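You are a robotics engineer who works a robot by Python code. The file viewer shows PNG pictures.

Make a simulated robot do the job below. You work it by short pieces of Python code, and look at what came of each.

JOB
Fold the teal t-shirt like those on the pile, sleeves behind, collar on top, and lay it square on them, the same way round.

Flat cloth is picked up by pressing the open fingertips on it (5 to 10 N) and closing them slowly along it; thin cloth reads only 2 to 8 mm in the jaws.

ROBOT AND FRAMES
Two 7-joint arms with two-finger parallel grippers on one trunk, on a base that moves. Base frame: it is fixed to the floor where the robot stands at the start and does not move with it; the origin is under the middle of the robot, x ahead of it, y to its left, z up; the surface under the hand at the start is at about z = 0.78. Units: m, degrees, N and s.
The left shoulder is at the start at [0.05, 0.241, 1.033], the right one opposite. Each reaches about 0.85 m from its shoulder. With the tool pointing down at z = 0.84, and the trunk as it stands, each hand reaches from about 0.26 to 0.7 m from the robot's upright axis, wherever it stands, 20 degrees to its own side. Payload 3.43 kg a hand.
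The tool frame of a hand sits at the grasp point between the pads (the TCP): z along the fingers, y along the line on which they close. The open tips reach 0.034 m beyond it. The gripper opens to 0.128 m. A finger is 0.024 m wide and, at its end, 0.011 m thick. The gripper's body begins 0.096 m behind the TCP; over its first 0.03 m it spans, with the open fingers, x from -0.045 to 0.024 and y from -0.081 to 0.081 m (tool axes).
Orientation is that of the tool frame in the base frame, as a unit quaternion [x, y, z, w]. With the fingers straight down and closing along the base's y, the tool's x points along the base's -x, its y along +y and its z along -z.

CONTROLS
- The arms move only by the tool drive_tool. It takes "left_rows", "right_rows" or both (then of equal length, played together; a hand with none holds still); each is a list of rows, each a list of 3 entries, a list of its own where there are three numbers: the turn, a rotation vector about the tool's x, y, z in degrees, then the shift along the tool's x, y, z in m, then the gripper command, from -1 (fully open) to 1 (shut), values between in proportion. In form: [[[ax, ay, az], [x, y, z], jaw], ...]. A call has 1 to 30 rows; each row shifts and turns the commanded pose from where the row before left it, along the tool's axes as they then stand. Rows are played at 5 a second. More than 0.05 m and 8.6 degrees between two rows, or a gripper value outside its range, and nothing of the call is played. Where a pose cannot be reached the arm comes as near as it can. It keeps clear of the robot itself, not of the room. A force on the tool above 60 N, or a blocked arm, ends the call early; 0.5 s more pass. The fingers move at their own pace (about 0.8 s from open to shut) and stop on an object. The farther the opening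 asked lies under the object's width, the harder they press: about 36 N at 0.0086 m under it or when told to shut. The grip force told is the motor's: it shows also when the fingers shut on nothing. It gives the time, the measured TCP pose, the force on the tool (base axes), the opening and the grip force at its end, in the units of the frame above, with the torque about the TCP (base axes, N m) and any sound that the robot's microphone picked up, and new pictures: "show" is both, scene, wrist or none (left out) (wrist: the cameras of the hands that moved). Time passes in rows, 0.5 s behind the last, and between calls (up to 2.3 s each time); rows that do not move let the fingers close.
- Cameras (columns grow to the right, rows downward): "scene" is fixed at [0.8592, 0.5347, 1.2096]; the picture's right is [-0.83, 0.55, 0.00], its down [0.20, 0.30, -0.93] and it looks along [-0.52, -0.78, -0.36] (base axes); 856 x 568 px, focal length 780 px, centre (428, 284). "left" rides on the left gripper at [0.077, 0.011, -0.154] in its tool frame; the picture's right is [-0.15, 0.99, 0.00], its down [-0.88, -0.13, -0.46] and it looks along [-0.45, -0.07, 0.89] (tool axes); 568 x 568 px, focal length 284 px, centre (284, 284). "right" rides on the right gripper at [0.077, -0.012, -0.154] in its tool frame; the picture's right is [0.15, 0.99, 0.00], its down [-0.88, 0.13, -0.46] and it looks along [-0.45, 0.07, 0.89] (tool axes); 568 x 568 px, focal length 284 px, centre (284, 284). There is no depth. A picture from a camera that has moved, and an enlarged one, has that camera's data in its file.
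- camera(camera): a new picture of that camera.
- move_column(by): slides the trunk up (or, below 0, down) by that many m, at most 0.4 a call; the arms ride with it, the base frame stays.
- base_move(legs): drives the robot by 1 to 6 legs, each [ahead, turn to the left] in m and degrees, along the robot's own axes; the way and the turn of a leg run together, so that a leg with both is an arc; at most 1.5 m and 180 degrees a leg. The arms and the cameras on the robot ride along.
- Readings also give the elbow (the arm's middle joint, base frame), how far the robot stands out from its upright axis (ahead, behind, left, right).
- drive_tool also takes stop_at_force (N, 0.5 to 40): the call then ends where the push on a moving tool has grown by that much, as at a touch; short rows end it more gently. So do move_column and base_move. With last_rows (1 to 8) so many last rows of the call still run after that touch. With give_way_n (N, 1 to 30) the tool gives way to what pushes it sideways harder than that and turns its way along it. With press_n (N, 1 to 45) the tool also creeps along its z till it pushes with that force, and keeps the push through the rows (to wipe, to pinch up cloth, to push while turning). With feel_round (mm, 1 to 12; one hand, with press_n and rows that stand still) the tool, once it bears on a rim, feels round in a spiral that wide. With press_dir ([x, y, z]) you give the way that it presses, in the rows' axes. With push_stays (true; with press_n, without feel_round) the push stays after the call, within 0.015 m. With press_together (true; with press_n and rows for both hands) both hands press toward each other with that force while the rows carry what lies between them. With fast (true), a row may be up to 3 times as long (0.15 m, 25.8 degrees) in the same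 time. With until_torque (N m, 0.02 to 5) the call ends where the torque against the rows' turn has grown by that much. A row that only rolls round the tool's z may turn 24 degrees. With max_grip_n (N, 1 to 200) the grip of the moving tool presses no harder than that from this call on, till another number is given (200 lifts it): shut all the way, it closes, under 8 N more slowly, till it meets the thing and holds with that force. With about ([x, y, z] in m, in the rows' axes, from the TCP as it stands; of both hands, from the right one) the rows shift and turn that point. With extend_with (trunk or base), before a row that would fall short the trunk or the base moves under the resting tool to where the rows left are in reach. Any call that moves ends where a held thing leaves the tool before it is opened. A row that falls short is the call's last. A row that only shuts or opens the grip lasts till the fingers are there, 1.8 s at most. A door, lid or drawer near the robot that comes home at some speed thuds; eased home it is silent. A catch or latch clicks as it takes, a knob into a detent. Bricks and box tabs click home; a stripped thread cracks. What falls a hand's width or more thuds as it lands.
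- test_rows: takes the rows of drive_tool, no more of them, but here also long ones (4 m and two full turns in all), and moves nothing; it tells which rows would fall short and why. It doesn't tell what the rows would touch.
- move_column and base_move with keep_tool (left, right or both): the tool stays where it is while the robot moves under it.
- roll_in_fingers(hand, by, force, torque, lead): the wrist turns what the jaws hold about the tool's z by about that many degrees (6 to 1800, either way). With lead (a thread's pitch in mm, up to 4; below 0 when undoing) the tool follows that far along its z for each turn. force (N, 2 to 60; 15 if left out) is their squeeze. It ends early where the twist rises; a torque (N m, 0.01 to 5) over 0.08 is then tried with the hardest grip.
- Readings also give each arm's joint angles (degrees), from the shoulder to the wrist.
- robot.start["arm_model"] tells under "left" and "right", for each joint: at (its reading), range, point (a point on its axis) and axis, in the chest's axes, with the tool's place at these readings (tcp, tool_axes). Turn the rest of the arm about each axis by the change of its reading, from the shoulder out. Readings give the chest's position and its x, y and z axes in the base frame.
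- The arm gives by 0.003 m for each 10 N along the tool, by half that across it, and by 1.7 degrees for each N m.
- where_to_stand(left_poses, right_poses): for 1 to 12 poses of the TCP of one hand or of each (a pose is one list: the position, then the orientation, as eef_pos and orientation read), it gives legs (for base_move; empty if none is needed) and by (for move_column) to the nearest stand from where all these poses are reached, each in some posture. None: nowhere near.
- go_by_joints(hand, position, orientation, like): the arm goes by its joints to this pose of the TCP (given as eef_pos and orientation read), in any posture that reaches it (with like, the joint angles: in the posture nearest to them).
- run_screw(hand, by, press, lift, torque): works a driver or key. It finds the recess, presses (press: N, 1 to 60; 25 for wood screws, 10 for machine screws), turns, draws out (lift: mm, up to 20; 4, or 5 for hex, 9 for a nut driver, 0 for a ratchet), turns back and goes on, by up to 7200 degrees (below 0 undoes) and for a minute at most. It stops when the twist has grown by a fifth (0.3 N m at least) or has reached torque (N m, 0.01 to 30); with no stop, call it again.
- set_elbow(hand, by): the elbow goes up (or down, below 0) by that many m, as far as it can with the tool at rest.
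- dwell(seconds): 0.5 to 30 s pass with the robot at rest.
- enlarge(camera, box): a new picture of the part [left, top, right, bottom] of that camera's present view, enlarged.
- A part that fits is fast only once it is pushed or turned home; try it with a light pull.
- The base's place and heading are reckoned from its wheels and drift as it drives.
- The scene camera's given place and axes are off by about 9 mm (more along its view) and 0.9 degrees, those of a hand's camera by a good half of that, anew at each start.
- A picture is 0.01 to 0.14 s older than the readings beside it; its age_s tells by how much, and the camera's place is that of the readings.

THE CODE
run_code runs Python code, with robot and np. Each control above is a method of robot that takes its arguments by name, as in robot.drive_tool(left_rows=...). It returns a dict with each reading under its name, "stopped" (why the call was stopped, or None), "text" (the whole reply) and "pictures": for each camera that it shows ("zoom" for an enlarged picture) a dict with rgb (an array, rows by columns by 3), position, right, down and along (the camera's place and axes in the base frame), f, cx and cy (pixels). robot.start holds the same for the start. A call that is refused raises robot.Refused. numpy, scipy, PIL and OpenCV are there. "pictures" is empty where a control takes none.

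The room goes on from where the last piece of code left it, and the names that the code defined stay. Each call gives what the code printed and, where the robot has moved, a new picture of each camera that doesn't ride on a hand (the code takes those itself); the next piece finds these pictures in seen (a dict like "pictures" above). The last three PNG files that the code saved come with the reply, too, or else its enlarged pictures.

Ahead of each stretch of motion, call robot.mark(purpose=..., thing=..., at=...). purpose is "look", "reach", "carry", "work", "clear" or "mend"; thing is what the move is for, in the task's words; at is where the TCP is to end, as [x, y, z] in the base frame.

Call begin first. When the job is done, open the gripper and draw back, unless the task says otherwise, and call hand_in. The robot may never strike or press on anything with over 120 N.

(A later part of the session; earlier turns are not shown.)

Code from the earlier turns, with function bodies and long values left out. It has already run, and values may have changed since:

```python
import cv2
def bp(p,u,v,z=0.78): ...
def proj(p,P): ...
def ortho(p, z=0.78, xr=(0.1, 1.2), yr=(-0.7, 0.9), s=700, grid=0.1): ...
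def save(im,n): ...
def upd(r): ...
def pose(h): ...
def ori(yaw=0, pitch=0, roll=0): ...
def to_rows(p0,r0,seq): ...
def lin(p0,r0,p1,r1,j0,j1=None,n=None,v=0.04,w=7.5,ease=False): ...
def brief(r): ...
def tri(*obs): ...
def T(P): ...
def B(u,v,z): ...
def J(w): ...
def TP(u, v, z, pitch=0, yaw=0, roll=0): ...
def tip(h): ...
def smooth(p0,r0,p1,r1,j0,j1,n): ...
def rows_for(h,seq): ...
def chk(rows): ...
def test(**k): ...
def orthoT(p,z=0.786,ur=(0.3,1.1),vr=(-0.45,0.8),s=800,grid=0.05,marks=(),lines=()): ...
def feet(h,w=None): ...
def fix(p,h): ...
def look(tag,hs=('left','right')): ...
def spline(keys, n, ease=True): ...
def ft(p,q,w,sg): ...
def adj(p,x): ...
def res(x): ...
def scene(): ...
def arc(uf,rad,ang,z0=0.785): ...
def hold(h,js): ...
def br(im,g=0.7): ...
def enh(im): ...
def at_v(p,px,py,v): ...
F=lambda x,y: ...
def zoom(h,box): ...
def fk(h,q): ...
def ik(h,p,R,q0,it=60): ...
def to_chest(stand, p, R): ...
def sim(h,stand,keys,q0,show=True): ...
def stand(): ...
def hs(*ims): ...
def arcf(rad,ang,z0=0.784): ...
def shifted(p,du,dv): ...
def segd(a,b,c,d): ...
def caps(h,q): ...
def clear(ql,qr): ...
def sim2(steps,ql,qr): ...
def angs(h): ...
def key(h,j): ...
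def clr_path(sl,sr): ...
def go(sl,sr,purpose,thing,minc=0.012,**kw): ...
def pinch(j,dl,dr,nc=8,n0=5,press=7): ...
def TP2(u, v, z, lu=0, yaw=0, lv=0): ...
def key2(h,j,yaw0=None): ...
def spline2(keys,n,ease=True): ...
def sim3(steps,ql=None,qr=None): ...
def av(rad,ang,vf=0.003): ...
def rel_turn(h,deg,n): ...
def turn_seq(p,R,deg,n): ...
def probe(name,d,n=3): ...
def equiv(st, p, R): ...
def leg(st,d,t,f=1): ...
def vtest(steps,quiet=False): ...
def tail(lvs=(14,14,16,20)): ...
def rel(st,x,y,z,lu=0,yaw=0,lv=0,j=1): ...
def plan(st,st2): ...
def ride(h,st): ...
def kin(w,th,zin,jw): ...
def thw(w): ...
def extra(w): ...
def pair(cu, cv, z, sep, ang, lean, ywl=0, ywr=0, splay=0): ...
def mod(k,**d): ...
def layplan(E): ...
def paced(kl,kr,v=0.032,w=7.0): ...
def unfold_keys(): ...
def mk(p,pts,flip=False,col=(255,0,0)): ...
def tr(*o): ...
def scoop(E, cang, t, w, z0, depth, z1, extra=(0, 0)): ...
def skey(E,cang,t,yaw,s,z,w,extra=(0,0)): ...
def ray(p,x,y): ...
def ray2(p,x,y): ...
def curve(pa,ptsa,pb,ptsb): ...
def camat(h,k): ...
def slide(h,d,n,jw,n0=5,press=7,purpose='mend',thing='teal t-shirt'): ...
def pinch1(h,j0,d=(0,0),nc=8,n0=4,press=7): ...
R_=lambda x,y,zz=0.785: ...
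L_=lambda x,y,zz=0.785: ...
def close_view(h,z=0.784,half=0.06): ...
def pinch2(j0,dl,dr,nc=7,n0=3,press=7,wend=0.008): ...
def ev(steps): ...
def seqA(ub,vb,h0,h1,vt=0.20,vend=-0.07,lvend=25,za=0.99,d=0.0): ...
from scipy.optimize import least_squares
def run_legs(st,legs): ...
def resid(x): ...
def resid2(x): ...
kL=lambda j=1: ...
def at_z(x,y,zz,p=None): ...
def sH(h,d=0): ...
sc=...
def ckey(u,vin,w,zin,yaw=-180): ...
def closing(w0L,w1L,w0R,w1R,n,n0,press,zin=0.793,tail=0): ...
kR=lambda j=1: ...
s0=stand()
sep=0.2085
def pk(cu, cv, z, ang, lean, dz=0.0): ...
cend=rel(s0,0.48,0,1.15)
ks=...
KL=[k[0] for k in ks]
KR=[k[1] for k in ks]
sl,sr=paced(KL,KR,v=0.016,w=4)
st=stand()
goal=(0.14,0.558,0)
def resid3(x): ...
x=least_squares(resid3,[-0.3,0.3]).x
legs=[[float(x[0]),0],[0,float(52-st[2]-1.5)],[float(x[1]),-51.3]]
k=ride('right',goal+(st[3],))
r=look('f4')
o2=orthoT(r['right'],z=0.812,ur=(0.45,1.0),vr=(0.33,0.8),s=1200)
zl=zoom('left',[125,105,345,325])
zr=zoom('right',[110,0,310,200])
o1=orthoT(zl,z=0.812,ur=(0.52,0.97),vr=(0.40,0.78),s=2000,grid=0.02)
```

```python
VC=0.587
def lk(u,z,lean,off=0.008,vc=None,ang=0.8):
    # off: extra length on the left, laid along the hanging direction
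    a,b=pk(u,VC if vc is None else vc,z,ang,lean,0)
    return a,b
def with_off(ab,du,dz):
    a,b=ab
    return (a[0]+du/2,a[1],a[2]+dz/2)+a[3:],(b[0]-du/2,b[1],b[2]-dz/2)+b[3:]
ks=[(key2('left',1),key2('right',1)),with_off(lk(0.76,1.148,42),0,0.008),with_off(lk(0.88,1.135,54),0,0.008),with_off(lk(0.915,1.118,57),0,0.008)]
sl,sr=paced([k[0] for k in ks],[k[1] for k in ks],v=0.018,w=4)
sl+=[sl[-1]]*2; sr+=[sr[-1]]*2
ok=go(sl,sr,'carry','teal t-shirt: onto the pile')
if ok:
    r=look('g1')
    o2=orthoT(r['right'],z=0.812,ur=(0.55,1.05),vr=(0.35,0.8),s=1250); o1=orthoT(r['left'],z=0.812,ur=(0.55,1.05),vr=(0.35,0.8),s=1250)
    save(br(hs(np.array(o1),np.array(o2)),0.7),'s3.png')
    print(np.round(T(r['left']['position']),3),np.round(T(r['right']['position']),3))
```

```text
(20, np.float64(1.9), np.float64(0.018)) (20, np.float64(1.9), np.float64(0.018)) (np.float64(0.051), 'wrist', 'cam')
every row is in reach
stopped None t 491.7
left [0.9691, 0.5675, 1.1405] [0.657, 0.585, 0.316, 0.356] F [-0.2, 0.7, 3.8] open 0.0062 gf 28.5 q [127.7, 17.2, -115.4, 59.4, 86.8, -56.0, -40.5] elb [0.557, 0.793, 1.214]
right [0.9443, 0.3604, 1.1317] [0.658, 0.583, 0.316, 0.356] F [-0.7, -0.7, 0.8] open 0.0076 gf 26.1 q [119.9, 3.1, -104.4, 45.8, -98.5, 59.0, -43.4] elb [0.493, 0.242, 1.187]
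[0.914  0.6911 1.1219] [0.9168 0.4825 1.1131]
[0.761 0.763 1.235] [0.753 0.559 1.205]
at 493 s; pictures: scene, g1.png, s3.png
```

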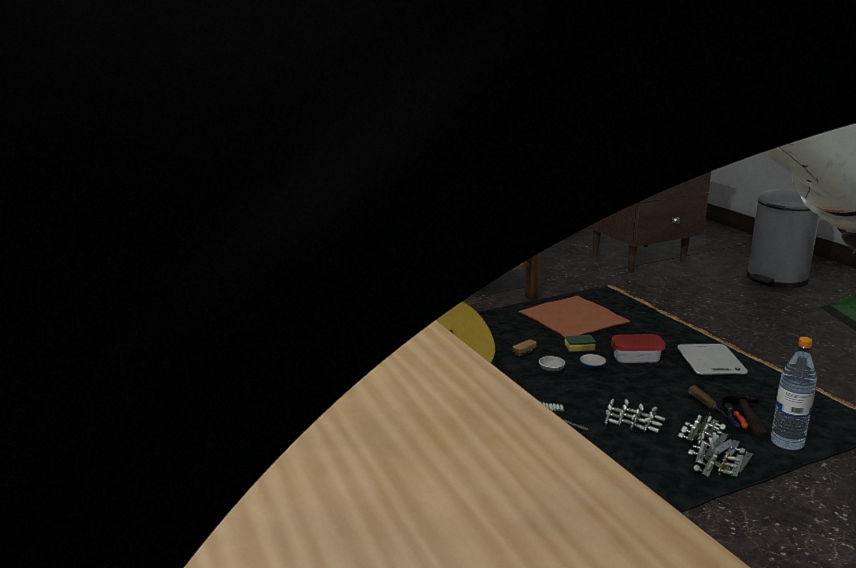

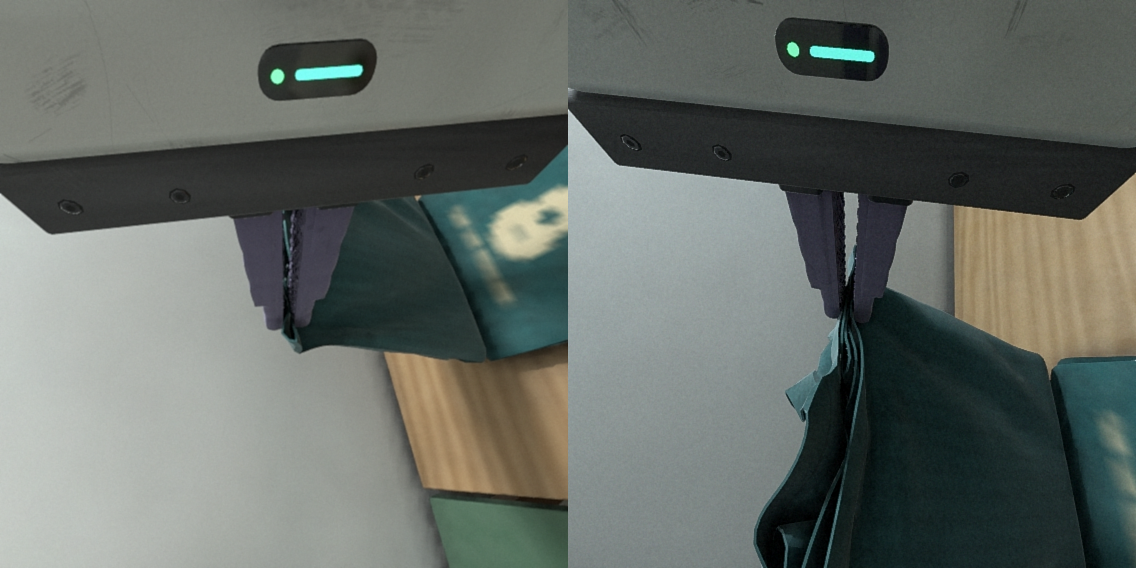

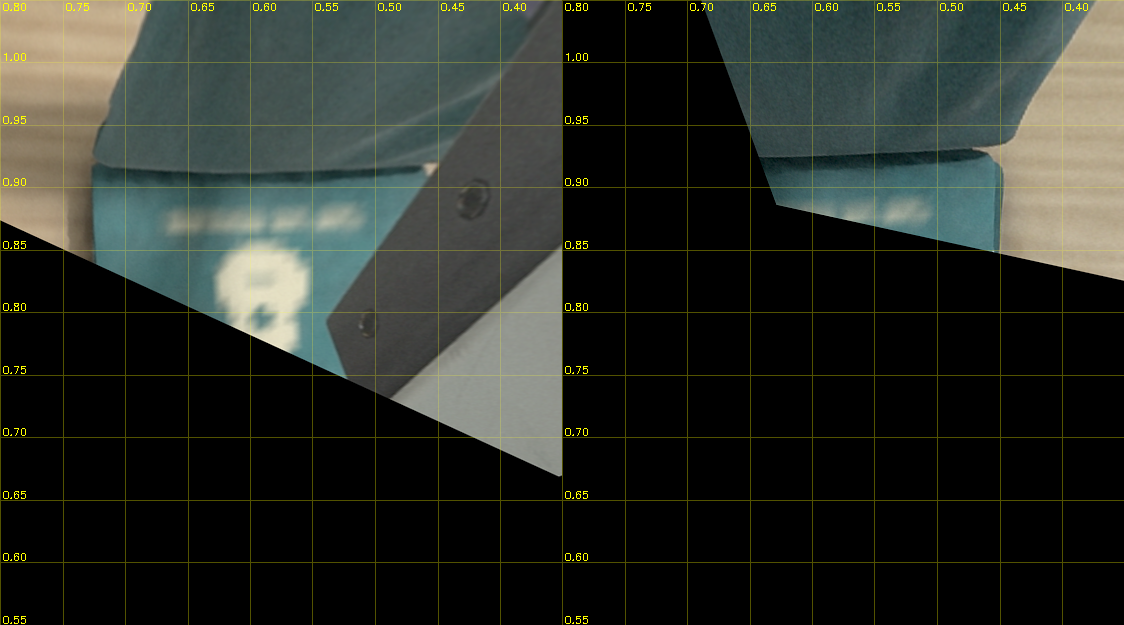

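```python
print(tip('left'),tip('right'))
pics=look('now',['left','right'])
```

```text
[0.91399006 0.69111951 1.12190108] [0.91680947 0.48248907 1.11311681]
at 495 s; pictures: now.png
```

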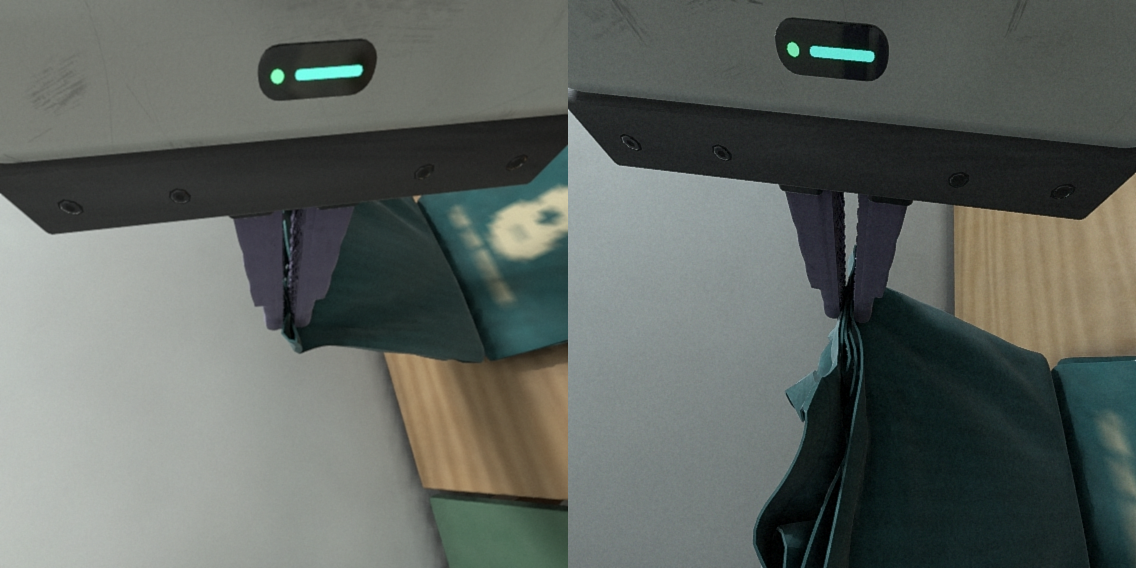

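```python
kl0=key2('left',1,-90); kr0=key2('right',1,-90)
print(np.round(kl0,3),np.round(kr0,3),sep,VC)
ks=[with_off(lk(0.912,1.096,57),-0.002,0.008),with_off(lk(0.872,1.068,57),-0.003,0.007),with_off(lk(0.82,1.035,57),-0.004,0.006)]
KL=[kl0]+[k[0] for k in ks];KR=[kr0]+[k[1] for k in ks]
print(np.round(KL,3));print(np.round(KR,3))
sl,sr=paced(KL,KR,v=0.014,w=4)
print(len(sl))
if go(sl,sr,'carry','teal t-shirt onto the pile'):
    pics=look('lay1',['left','right'])
    save(np.hstack([orthoT(pics[h],z=0.812,ur=(0.5,1.05),vr=(0.35,0.85),s=1100) for h in ('left','right')]),'lay1o.png')
```

```text
[  0.914   0.691   1.122  56.83  -89.036   0.869   1.   ] [  0.917   0.482   1.113  56.864 -89.317   0.73    1.   ] 0.2085 0.587
[[  0.914   0.691   1.122  56.83  -89.036   0.869   1.   ]
 [  0.91    0.691   1.1    56.994 -89.2     0.796   1.   ]
 [  0.869   0.691   1.072  56.994 -89.2     0.796   1.   ]
 [  0.817   0.691   1.038  56.994 -89.2     0.796   1.   ]]
[[  0.917   0.482   1.113  56.864 -89.317   0.73    1.   ]
 [  0.914   0.483   1.092  56.994 -89.2     0.796   1.   ]
 [  0.875   0.483   1.064  56.994 -89.2     0.796   1.   ]
 [  0.823   0.483   1.032  56.994 -89.2     0.796   1.   ]]
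11
(11, np.float64(0.1), np.float64(0.013)) (11, np.float64(0.1), np.float64(0.013)) (np.float64(0.051), 'wrist', 'cam')
every row is in reach
stopped None t 498.0
left [0.8732, 0.581, 1.0571] [0.657, 0.585, 0.316, 0.356] F [1.1, -0.3, 3.7] open 0.0062 gf 28.6 q [134.3, 30.1, -121.5, 98.1, 70.1, -57.4, -10.8] elb [0.53, 0.864, 1.222]
right [0.8518, 0.3731, 1.0512] [0.658, 0.583, 0.317, 0.357] F [-0.2, -1.6, 1.0] open 0.0076 gf 26.6 q [125.5, 17.1, -111.9, 87.7, -111.5, 60.5, -11.5] elb [0.459, 0.17, 1.205]
[0.8171 0.6918 1.0385] [0.8235 0.4828 1.0327]
at 498 s; pictures: scene, lay1.png, lay1o.png
```

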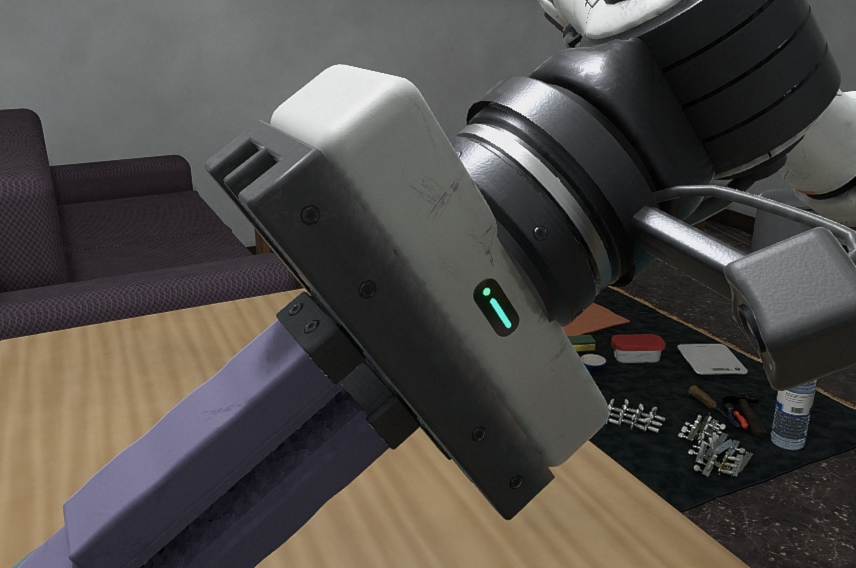

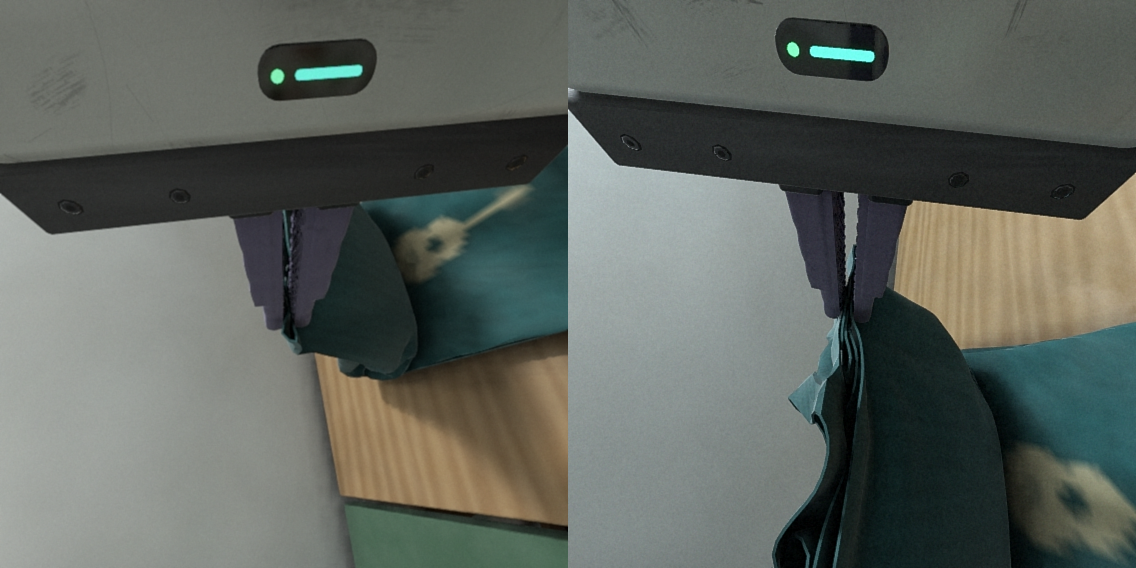

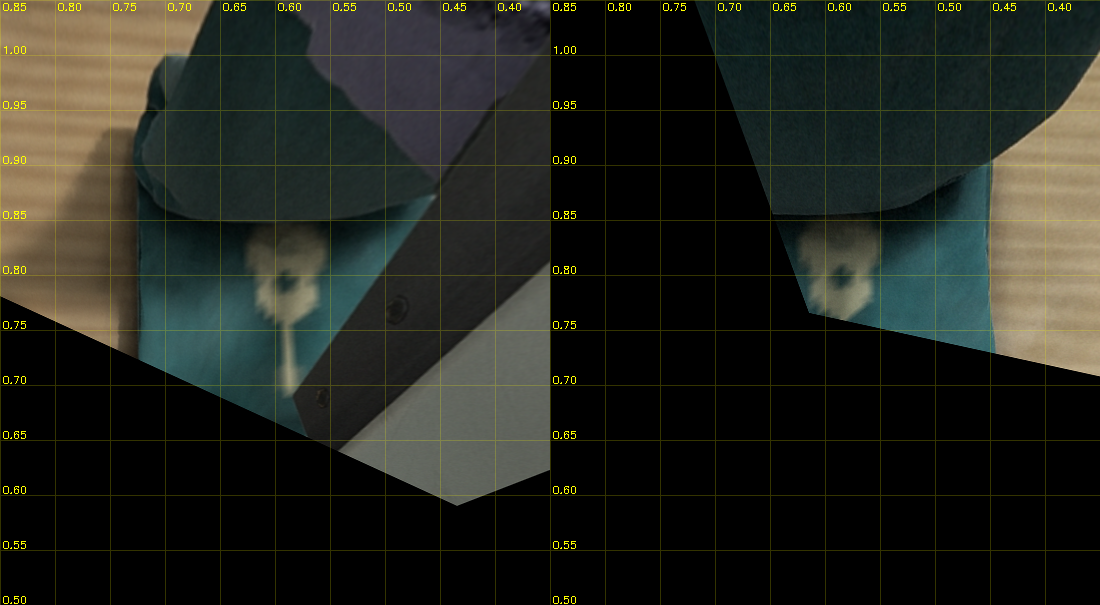

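```python
z1=zoom('left',[568-450,568-430,568-290,568-270])
print(T(np.array(z1['position'])))
```

```text
[0.66373362 0.76351246 1.15128852]
at 498 s; pictures: 833_zoom.png
```

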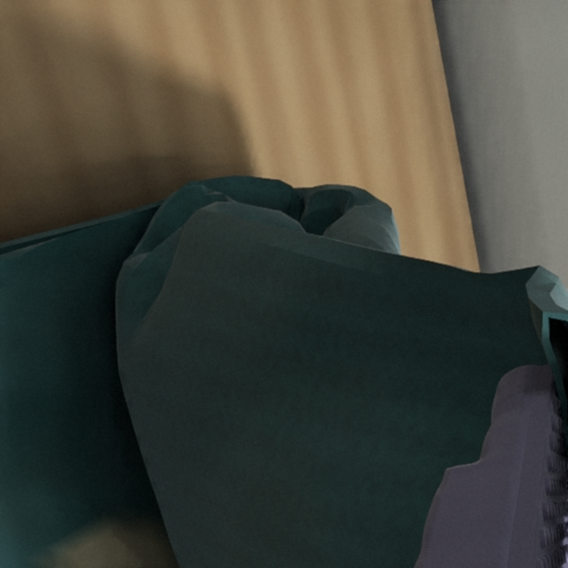

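```python
kl0=key2('left',1,-90); kr0=key2('right',1,-90)
ks=[with_off(lk(0.765,0.988,57),-0.005,0.005),with_off(lk(0.71,0.937,57),-0.006,0.003)]
KL=[kl0]+[k[0] for k in ks];KR=[kr0]+[k[1] for k in ks]
sl,sr=paced(KL,KR,v=0.016,w=4)
print(len(sl))
if go(sl,sr,'carry','teal t-shirt onto the pile'):
    pics=look('lay2',['left','right'])
    save(np.hstack([orthoT(pics[h],z=0.812,ur=(0.5,1.05),vr=(0.35,0.85),s=1100) for h in ('left','right')]),'lay2o.png')
```

```text
11
(11, np.float64(0.1), np.float64(0.015)) (11, np.float64(0.0), np.float64(0.015)) (np.float64(0.051), 'wrist', 'cam')
every row is in reach
stopped None t 501.2
left [0.7627, 0.5957, 0.9559] [0.658, 0.581, 0.318, 0.359] F [0.9, 0.1, 3.0] open 0.0062 gf 27.8 q [133.4, 35.5, -126.5, 128.8, 50.6, -67.5, 17.1] elb [0.528, 0.892, 1.207]
right [0.7436, 0.3866, 0.954] [0.657, 0.583, 0.316, 0.358] F [1.4, -2.0, 1.1] open 0.0076 gf 26.6 q [124.3, 21.4, -115.9, 117.8, -127.0, 70.5, 16.0] elb [0.455, 0.148, 1.195]
[0.7058 0.6916 0.9375] [0.7145 0.4819 0.9355]
at 502 s; pictures: scene, lay2.png, lay2o.png
```

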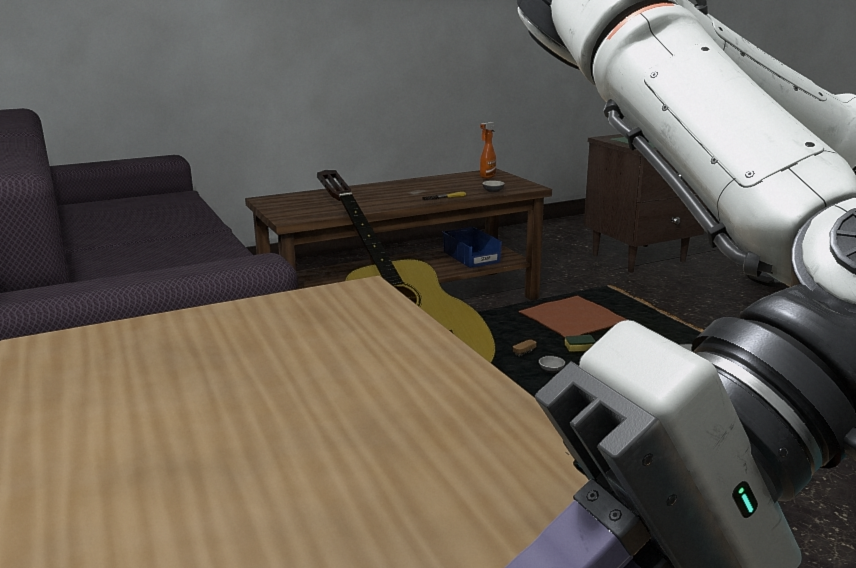

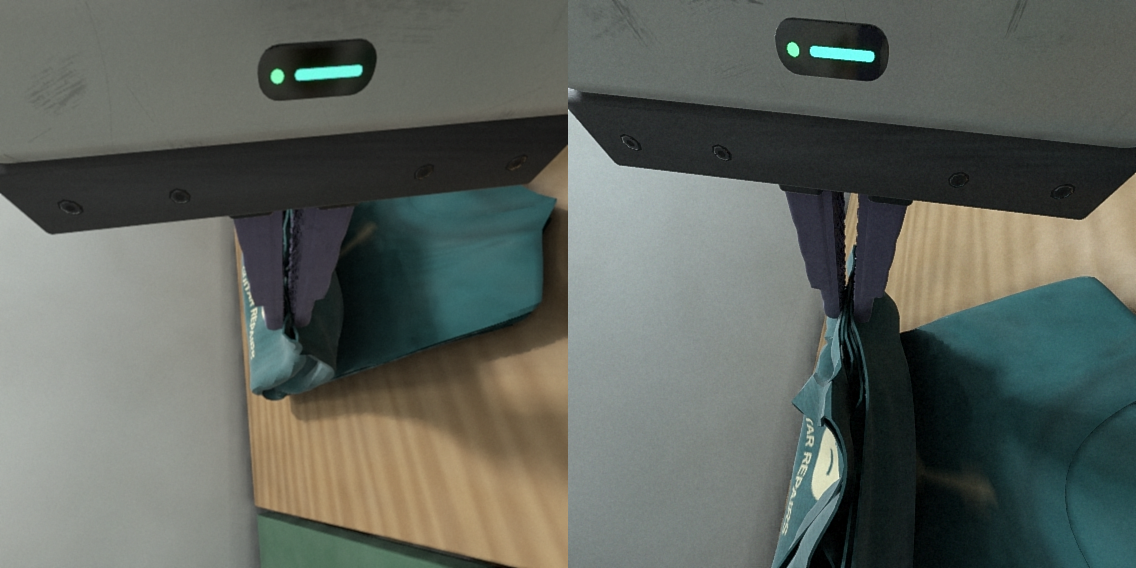

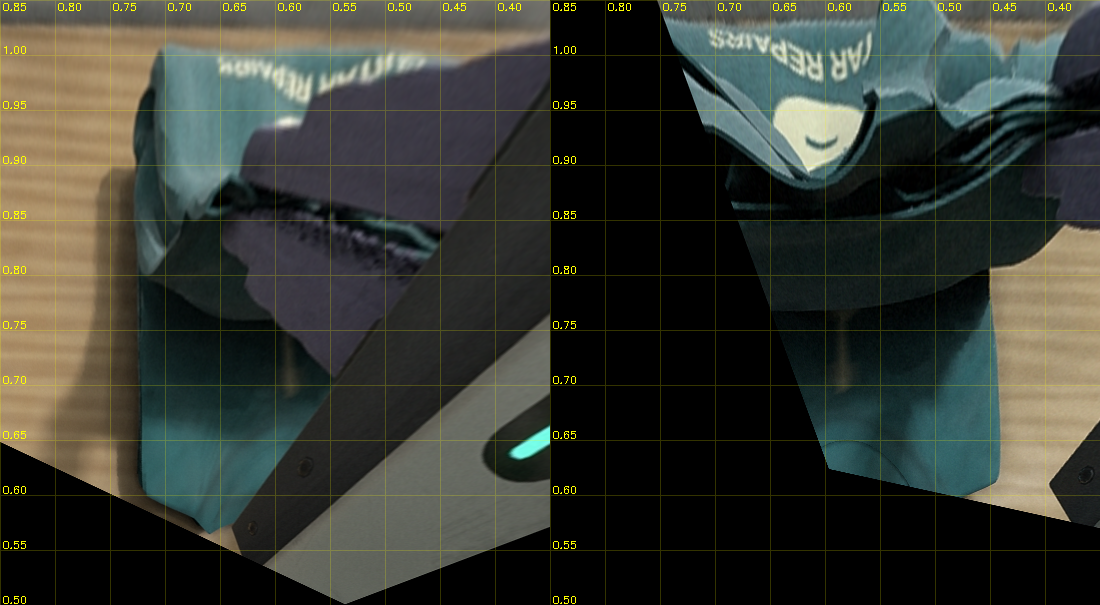

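```python
zl=zoom('left',[568-370,568-440,568-210,568-280])
zr=zoom('right',[568-400,0,568-160,240])
print(T(np.array(zl['position'])),T(np.array(zr['position'])))
save(np.hstack([cv2.resize(z['rgb'][::-1,::-1],(800,800),interpolation=cv2.INTER_CUBIC) for z in (zl,zr)]),'zz.png')
```

```text
[0.55229629 0.76439596 1.04956368] [0.55055624 0.55866098 1.02759   ]
at 502 s; pictures: zz.png
```

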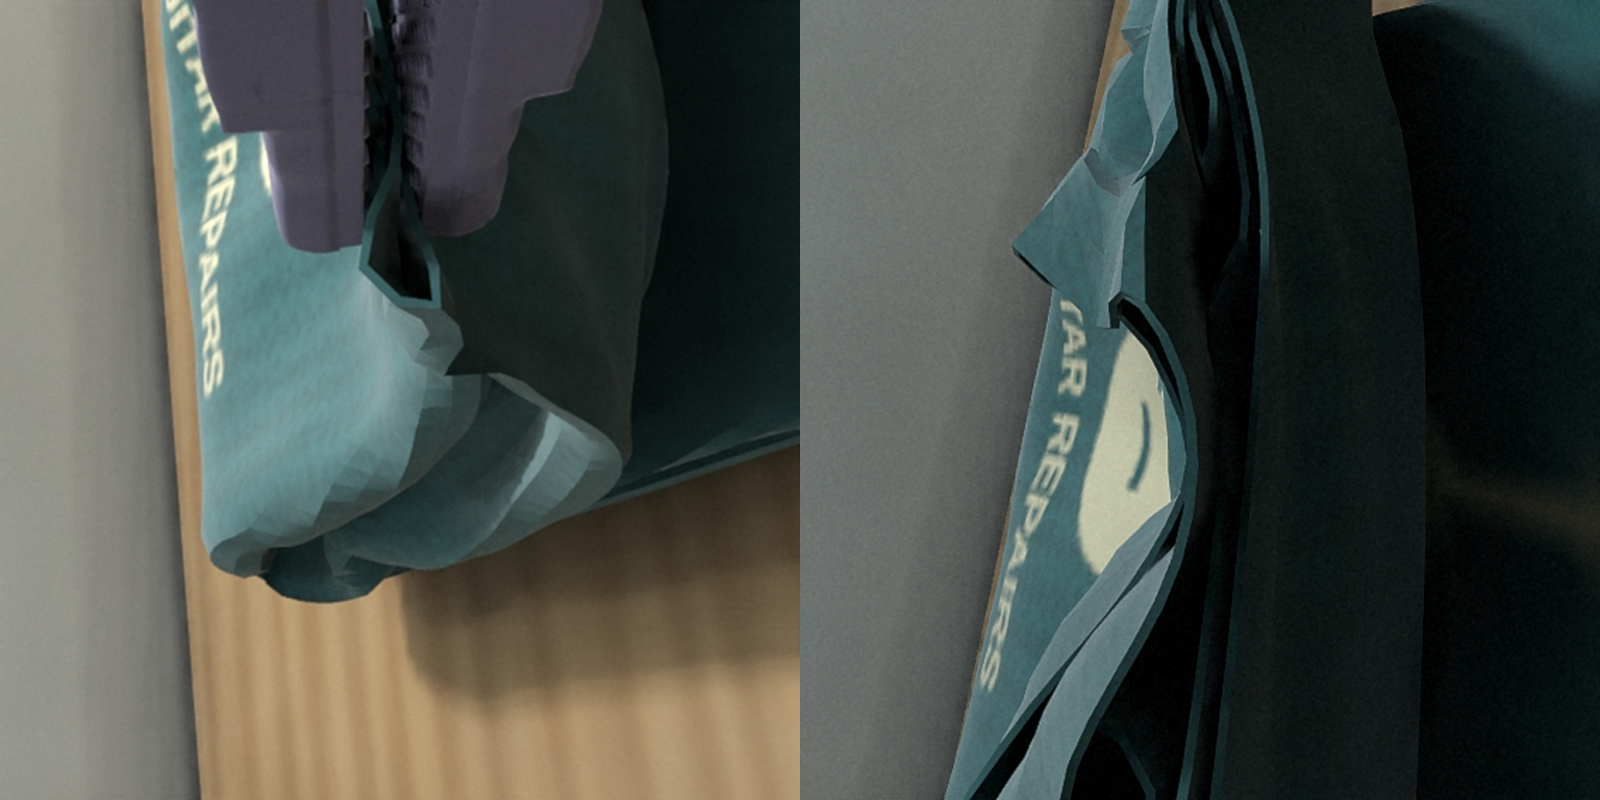

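```python
k=568/800
G=lambda x,y:F(x*k,y*k)
tr((zl,*G(213,388)),(zr,*G(990-800,682)))   # last S
tr((zl,*G(222,160)),(zr,*G(1066-800,425)))  # R of REPAIRS
tr((zl,*G(210,556)),(z1,388,208))
tr((zl,*G(325,603)),(z1,240,177))
for zz in (0.83,0.84,0.85,0.86):
    print(zz,T(bp(zl,*G(205,545),zz)).round(3),T(bp(zl,*G(175,180),zz)).round(3),T(bp(zr,*G(1030-800,420),zz)).round(3),T(bp(zr,*G(1115-800,60),zz)).round(3))
```

```text
[0.911  0.6712 0.8579] [array([ 4.2, -0.1]), array([-3.5, -1.1])]
[0.9157 0.5988 0.8455] [array([5.4, 0.1]), array([-4.3, -1.4])]
[0.9929 0.7029 0.819 ] [array([0.7, 4.8]), array([-1.3, -5. ])]
[0.9163 0.7291 0.8246] [array([0.4, 2.3]), array([-0.7, -2.4])]
0.83 [0.974 0.704 0.83 ] [0.973 0.582 0.83 ] [0.988 0.606 0.83 ] [0.976 0.449 0.83 ]
0.84 [0.955 0.707 0.84 ] [0.954 0.59  0.84 ] [0.966 0.603 0.84 ] [0.955 0.455 0.84 ]
0.85 [0.936 0.71  0.85 ] [0.934 0.598 0.85 ] [0.944 0.601 0.85 ] [0.933 0.46  0.85 ]
0.86 [0.917 0.712 0.86 ] [0.915 0.607 0.86 ] [0.922 0.599 0.86 ] [0.911 0.466 0.86 ]
at 502 s; pictures: none, as the robot has not moved
```

```python
kl0=key2('left',1,-90); kr0=key2('right',1,-90)
ks=[with_off(lk(0.672,0.895,58),-0.007,0.001),with_off(lk(0.648,0.858,59),-0.007,0.0)]
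KL=[kl0]+[k[0] for k in ks];KR=[kr0]+[k[1] for k in ks]
sl,sr=paced(KL,KR,v=0.014,w=4)
print(len(sl))
if go(sl,sr,'carry','teal t-shirt onto the pile'):
    pics=look('lay3',['left','right'])
    save(np.hstack([orthoT(pics[h],z=0.83,ur=(0.5,1.05),vr=(0.35,0.85),s=1100) for h in ('left','right')]),'lay3o.png')
    zl2=zoom('left',[568-420,568-460,568-200,568-240])
    zr2=zoom('right',[568-440,0,568-140,300])
    save(np.hstack([cv2.resize(z['rgb'][::-1,::-1],(800,800),interpolation=cv2.INTER_CUBIC) for z in (zl2,zr2)]),'zz.png')
```

```text
9
(9, np.float64(0.3), np.float64(0.013)) (9, np.float64(0.3), np.float64(0.013)) (np.float64(0.051), 'wrist', 'cam')
every row is in reach
stopped None t 504.2
left [0.7001, 0.6033, 0.8757] [0.651, 0.579, 0.328, 0.366] F [0.4, 1.0, 4.3] open 0.0062 gf 28.4 q [119.7, 32.4, -128.9, 141.5, 32.7, -83.7, 34.3] elb [0.567, 0.87, 1.159]
right [0.6828, 0.3955, 0.8746] [0.649, 0.58, 0.328, 0.367] F [1.1, -0.4, 2.7] open 0.0076 gf 26.4 q [116.2, 16.7, -121.9, 130.3, -142.1, 81.9, 34.4] elb [0.485, 0.166, 1.16]
[0.6433 0.6912 0.8581] [0.6536 0.4829 0.8571]
at 504 s; pictures: scene, lay3.png, lay3o.png, zz.png
```

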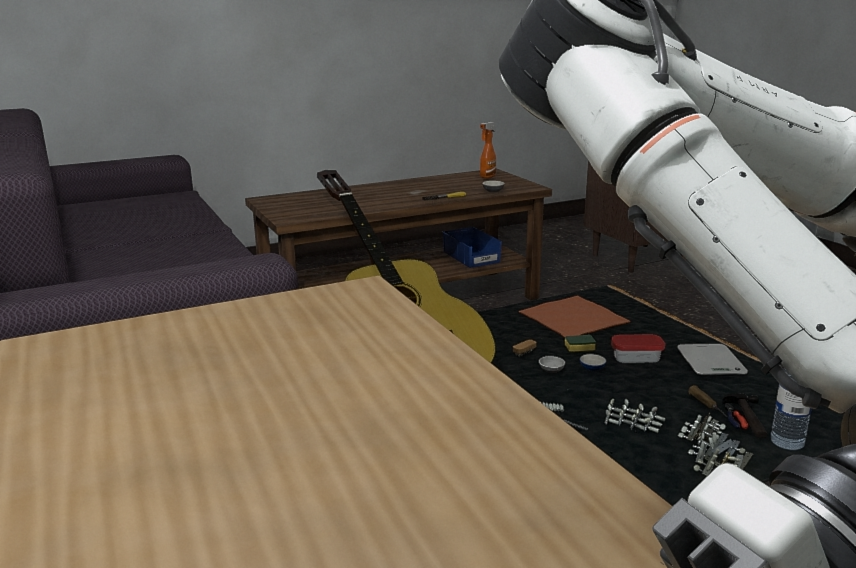

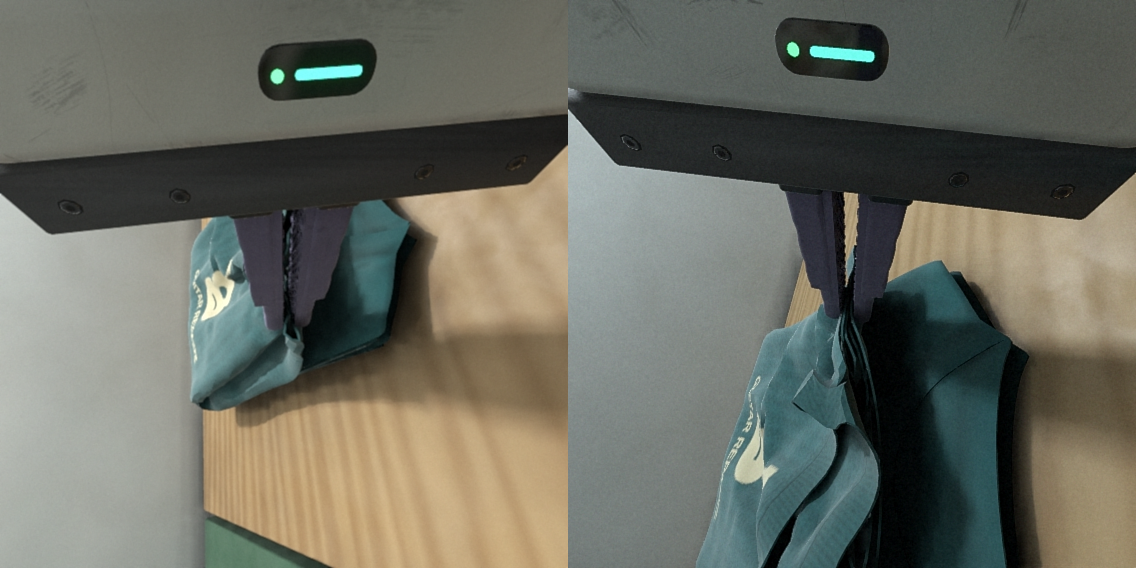

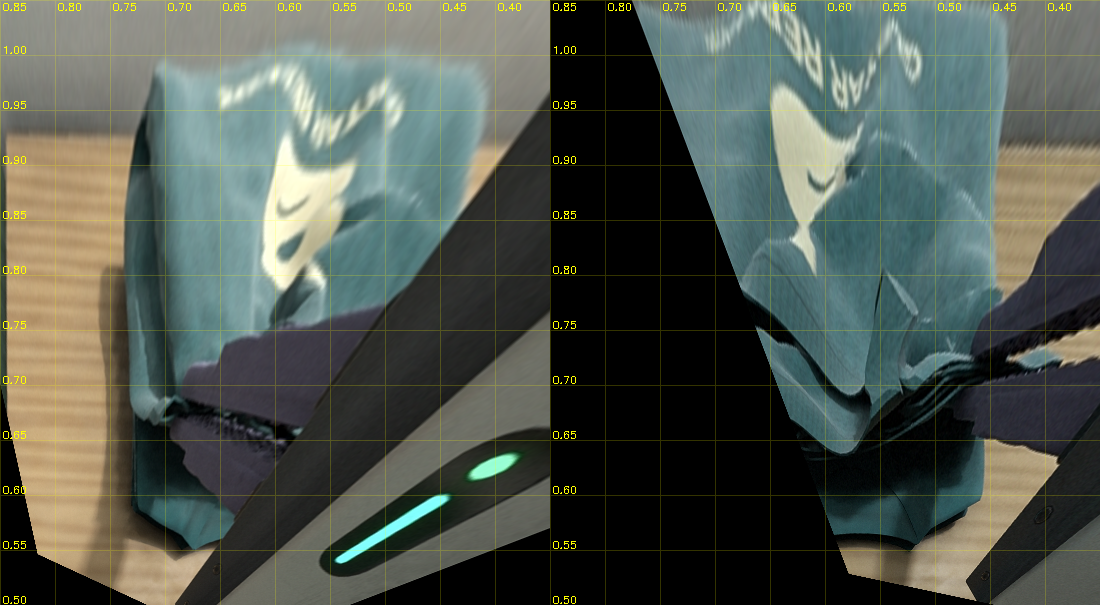

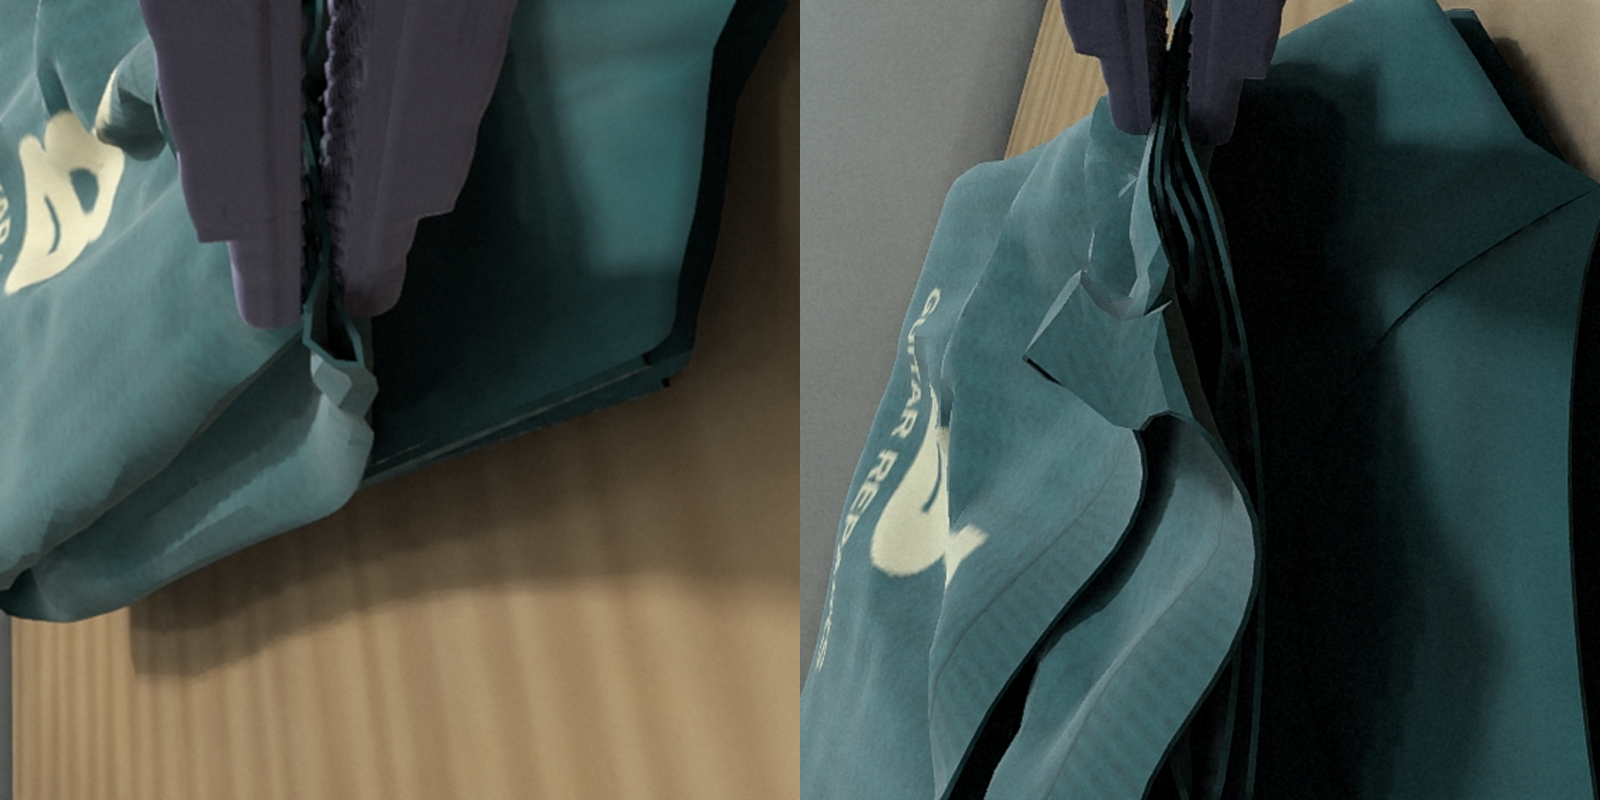

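```python
zl3=zoom('left',[568-380,568-430,568-150,568-200])
save(np.hstack([cv2.resize(z['rgb'][::-1,::-1],(800,800),interpolation=cv2.INTER_CUBIC) for z in (zl3,zr2)]),'zz.png')
print(T(np.array(zl3['position'])),T(np.array(zr2['position'])))
```

```text
[0.48599271 0.7622914  0.9657132 ] [0.48590693 0.55800418 0.94339702]
at 504 s; pictures: zz.png
```

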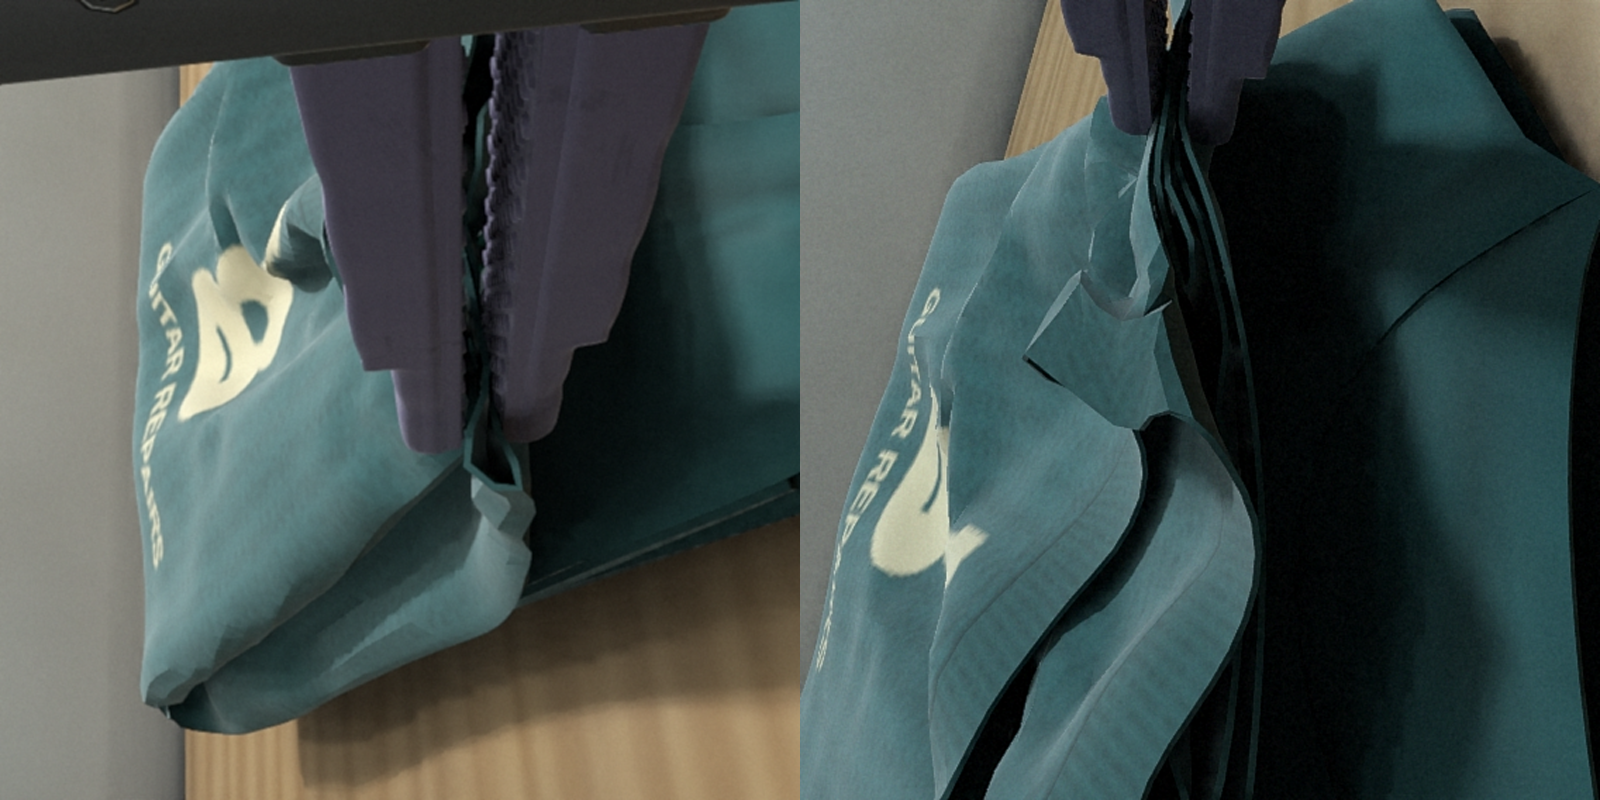

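```python
tr((zl3,*G(164,250)),(zr2,*G(935-800,295)))   # G
tr((zl3,*G(157,560)),(zr2,*G(822-800,662)))   # S
tr((zl3,*G(163,395)),(zr2,*G(882-800,462)))   # R
tr((zl3,*G(182,417)),(zr2,*G(876-800,568)))   # guitar corner
tr((zl3,*G(152,150)),(zr2,*G(957-800,178)))   # far right corner
tr((zl3,*G(145,700)),(zl,*G(210,556)))   # far left corner
for zz in (0.84,0.85,0.855,0.86):
    print(zz,T(bp(zl3,*G(143,690),zz)).round(3),T(bp(zl3,*G(135,400),zz)).round(3),T(bp(zl3,*G(145,180),zz)).round(3),T(bp(zr2,*G(950-800,190),zz)).round(3),T(bp(zr2,*G(850-800,440),zz)).round(3))
```

```text
[0.8853 0.5256 0.8512] [array([3.8, 0.6]), array([-3.3, -1.1])]
[0.88   0.6692 0.8557] [array([3.1, 0.1]), array([-2.9, -0.8])]
[0.8828 0.5984 0.8533] [array([4.8, 0.5]), array([-4.4, -1.4])]
[0.8334 0.6272 0.8579] [array([0.3, 0. ]), array([-0.3, -0.1])]
[0.8912 0.4665 0.8554] [array([4.3, 0.9]), array([-3.7, -1.4])]
[0.9564 0.7109 0.8379] [array([0.1, 1.9]), array([-0.4, -2.7])]
0.84 [0.951 0.708 0.84 ] [0.967 0.567 0.84 ] [0.949 0.445 0.84 ] [0.989 0.453 0.84 ] [1.064 0.606 0.84 ]
0.85 [0.914 0.713 0.85 ] [0.929 0.583 0.85 ] [0.913 0.47  0.85 ] [0.94  0.463 0.85 ] [1.008 0.602 0.85 ]
0.855 [0.896 0.715 0.855] [0.91  0.591 0.855] [0.894 0.483 0.855] [0.916 0.468 0.855] [0.98  0.599 0.855]
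0.86 [0.877 0.717 0.86 ] [0.891 0.598 0.86 ] [0.876 0.495 0.86 ] [0.891 0.473 0.86 ] [0.952 0.597 0.86 ]
at 504 s; pictures: none, as the robot has not moved
```

```python
for h in ('left','right'): print([j['range'] for j in robot.start['arm_model'][h]['joints']] if 'joints' in robot.start['arm_model'][h] else robot.start['arm_model'][h].keys())
def wj(ab,w): return tuple(k[:6]+(J(w),) for k in ab)
kl0=key2('left',1,-90); kr0=key2('right',1,-90)
k1=with_off(lk(0.642,0.847,60),-0.006,0.0)
sl,sr=paced([kl0,k1[0]],[kr0,k1[1]],v=0.008,w=4)
ks=[wj(k1,0.022),wj(with_off(lk(0.62,0.847,59),-0.006,0),0.026),wj(with_off(lk(0.585,0.852,54),-0.006,0),0.028)]
sl2,sr2=paced([k[0] for k in ks],[k[1] for k in ks],v=0.01,w=3)
SL=sl+[(sl[-1][0],sl[-1][1],J(0.022))]+sl2; SR=sr+[(sr[-1][0],sr[-1][1],J(0.022))]+sr2
print(len(sl),len(sl2),J(0.022))
print(test(left_rows=rows_for('left',SL),right_rows=rows_for('right',SR)))
```

```text
dict_keys(['at', 'range', 'point', 'axis', 'slides', 'tcp', 'tool_axes'])
dict_keys(['at', 'range', 'point', 'axis', 'slides', 'tcp', 'tool_axes'])
3 7 0.65625
left hand would fall short: row 6, 7, 8, 9, 10, 11 (row 6: joint 4 at its end (1 is at the shoulder); short by 0.007 m and 0.0 degrees; the last pose is in reach with the trunk moved by 0.1 m; with extend_with the robot looks for a place from which the rows are in reach)
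False
at 504 s; pictures: scene
```

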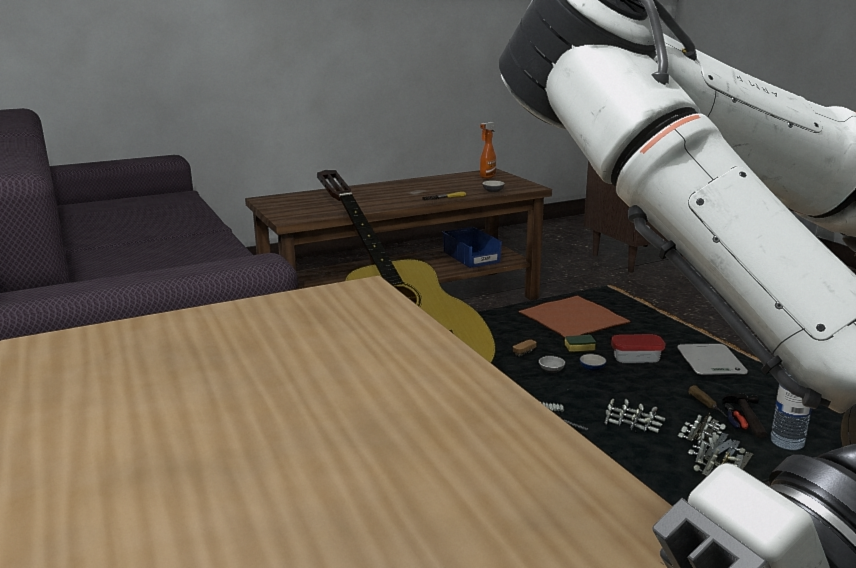

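```python
print(robot.start['arm_model']['left']['range'])
print(stand())
SL=sl+[(sl[-1][0],sl[-1][1],J(0.016)),(sl[-1][0],sl[-1][1],J(0.024))]; SR=sr+[(sr[-1][0],sr[-1][1],J(0.016)),(sr[-1][0],sr[-1][1],J(0.024))]
if go(SL,SR,'carry','teal t-shirt onto the pile'):
    pics=look('rel1',['left','right'])
```

```text
[[-66.0, 170.0], [-23.0, 147.0], [-147.0, 147.0], [2.0, 144.0], [-164.0, 164.0], [-115.0, 115.0], [-172.0, 172.0]]
(np.float64(0.1436), np.float64(0.5535), -1.9, np.float64(1.0365))
(5, np.float64(0.6), np.float64(0.007)) (5, np.float64(0.5), np.float64(0.006)) (np.float64(0.051), 'wrist', 'cam')
every row is in reach
stopped None t 515.0
left [0.6941, 0.6047, 0.8642] [0.647, 0.574, 0.332, 0.376] F [-0.8, 0.5, 3.9] open 0.0242 gf 0.1 q [114.3, 33.4, -128.0, 142.6, 27.3, -87.8, 34.3] elb [0.576, 0.874, 1.135]
right [0.6754, 0.3969, 0.8643] [0.647, 0.574, 0.334, 0.374] F [0.4, -1.1, 2.7] open 0.0238 gf 0.2 q [114.3, 15.1, -123.0, 131.4, -144.8, 85.1, 37.6] elb [0.492, 0.174, 1.151]
[0.6375 0.6915 0.8473] [0.6465 0.4832 0.8474]
at 515 s; pictures: scene, rel1.png
```

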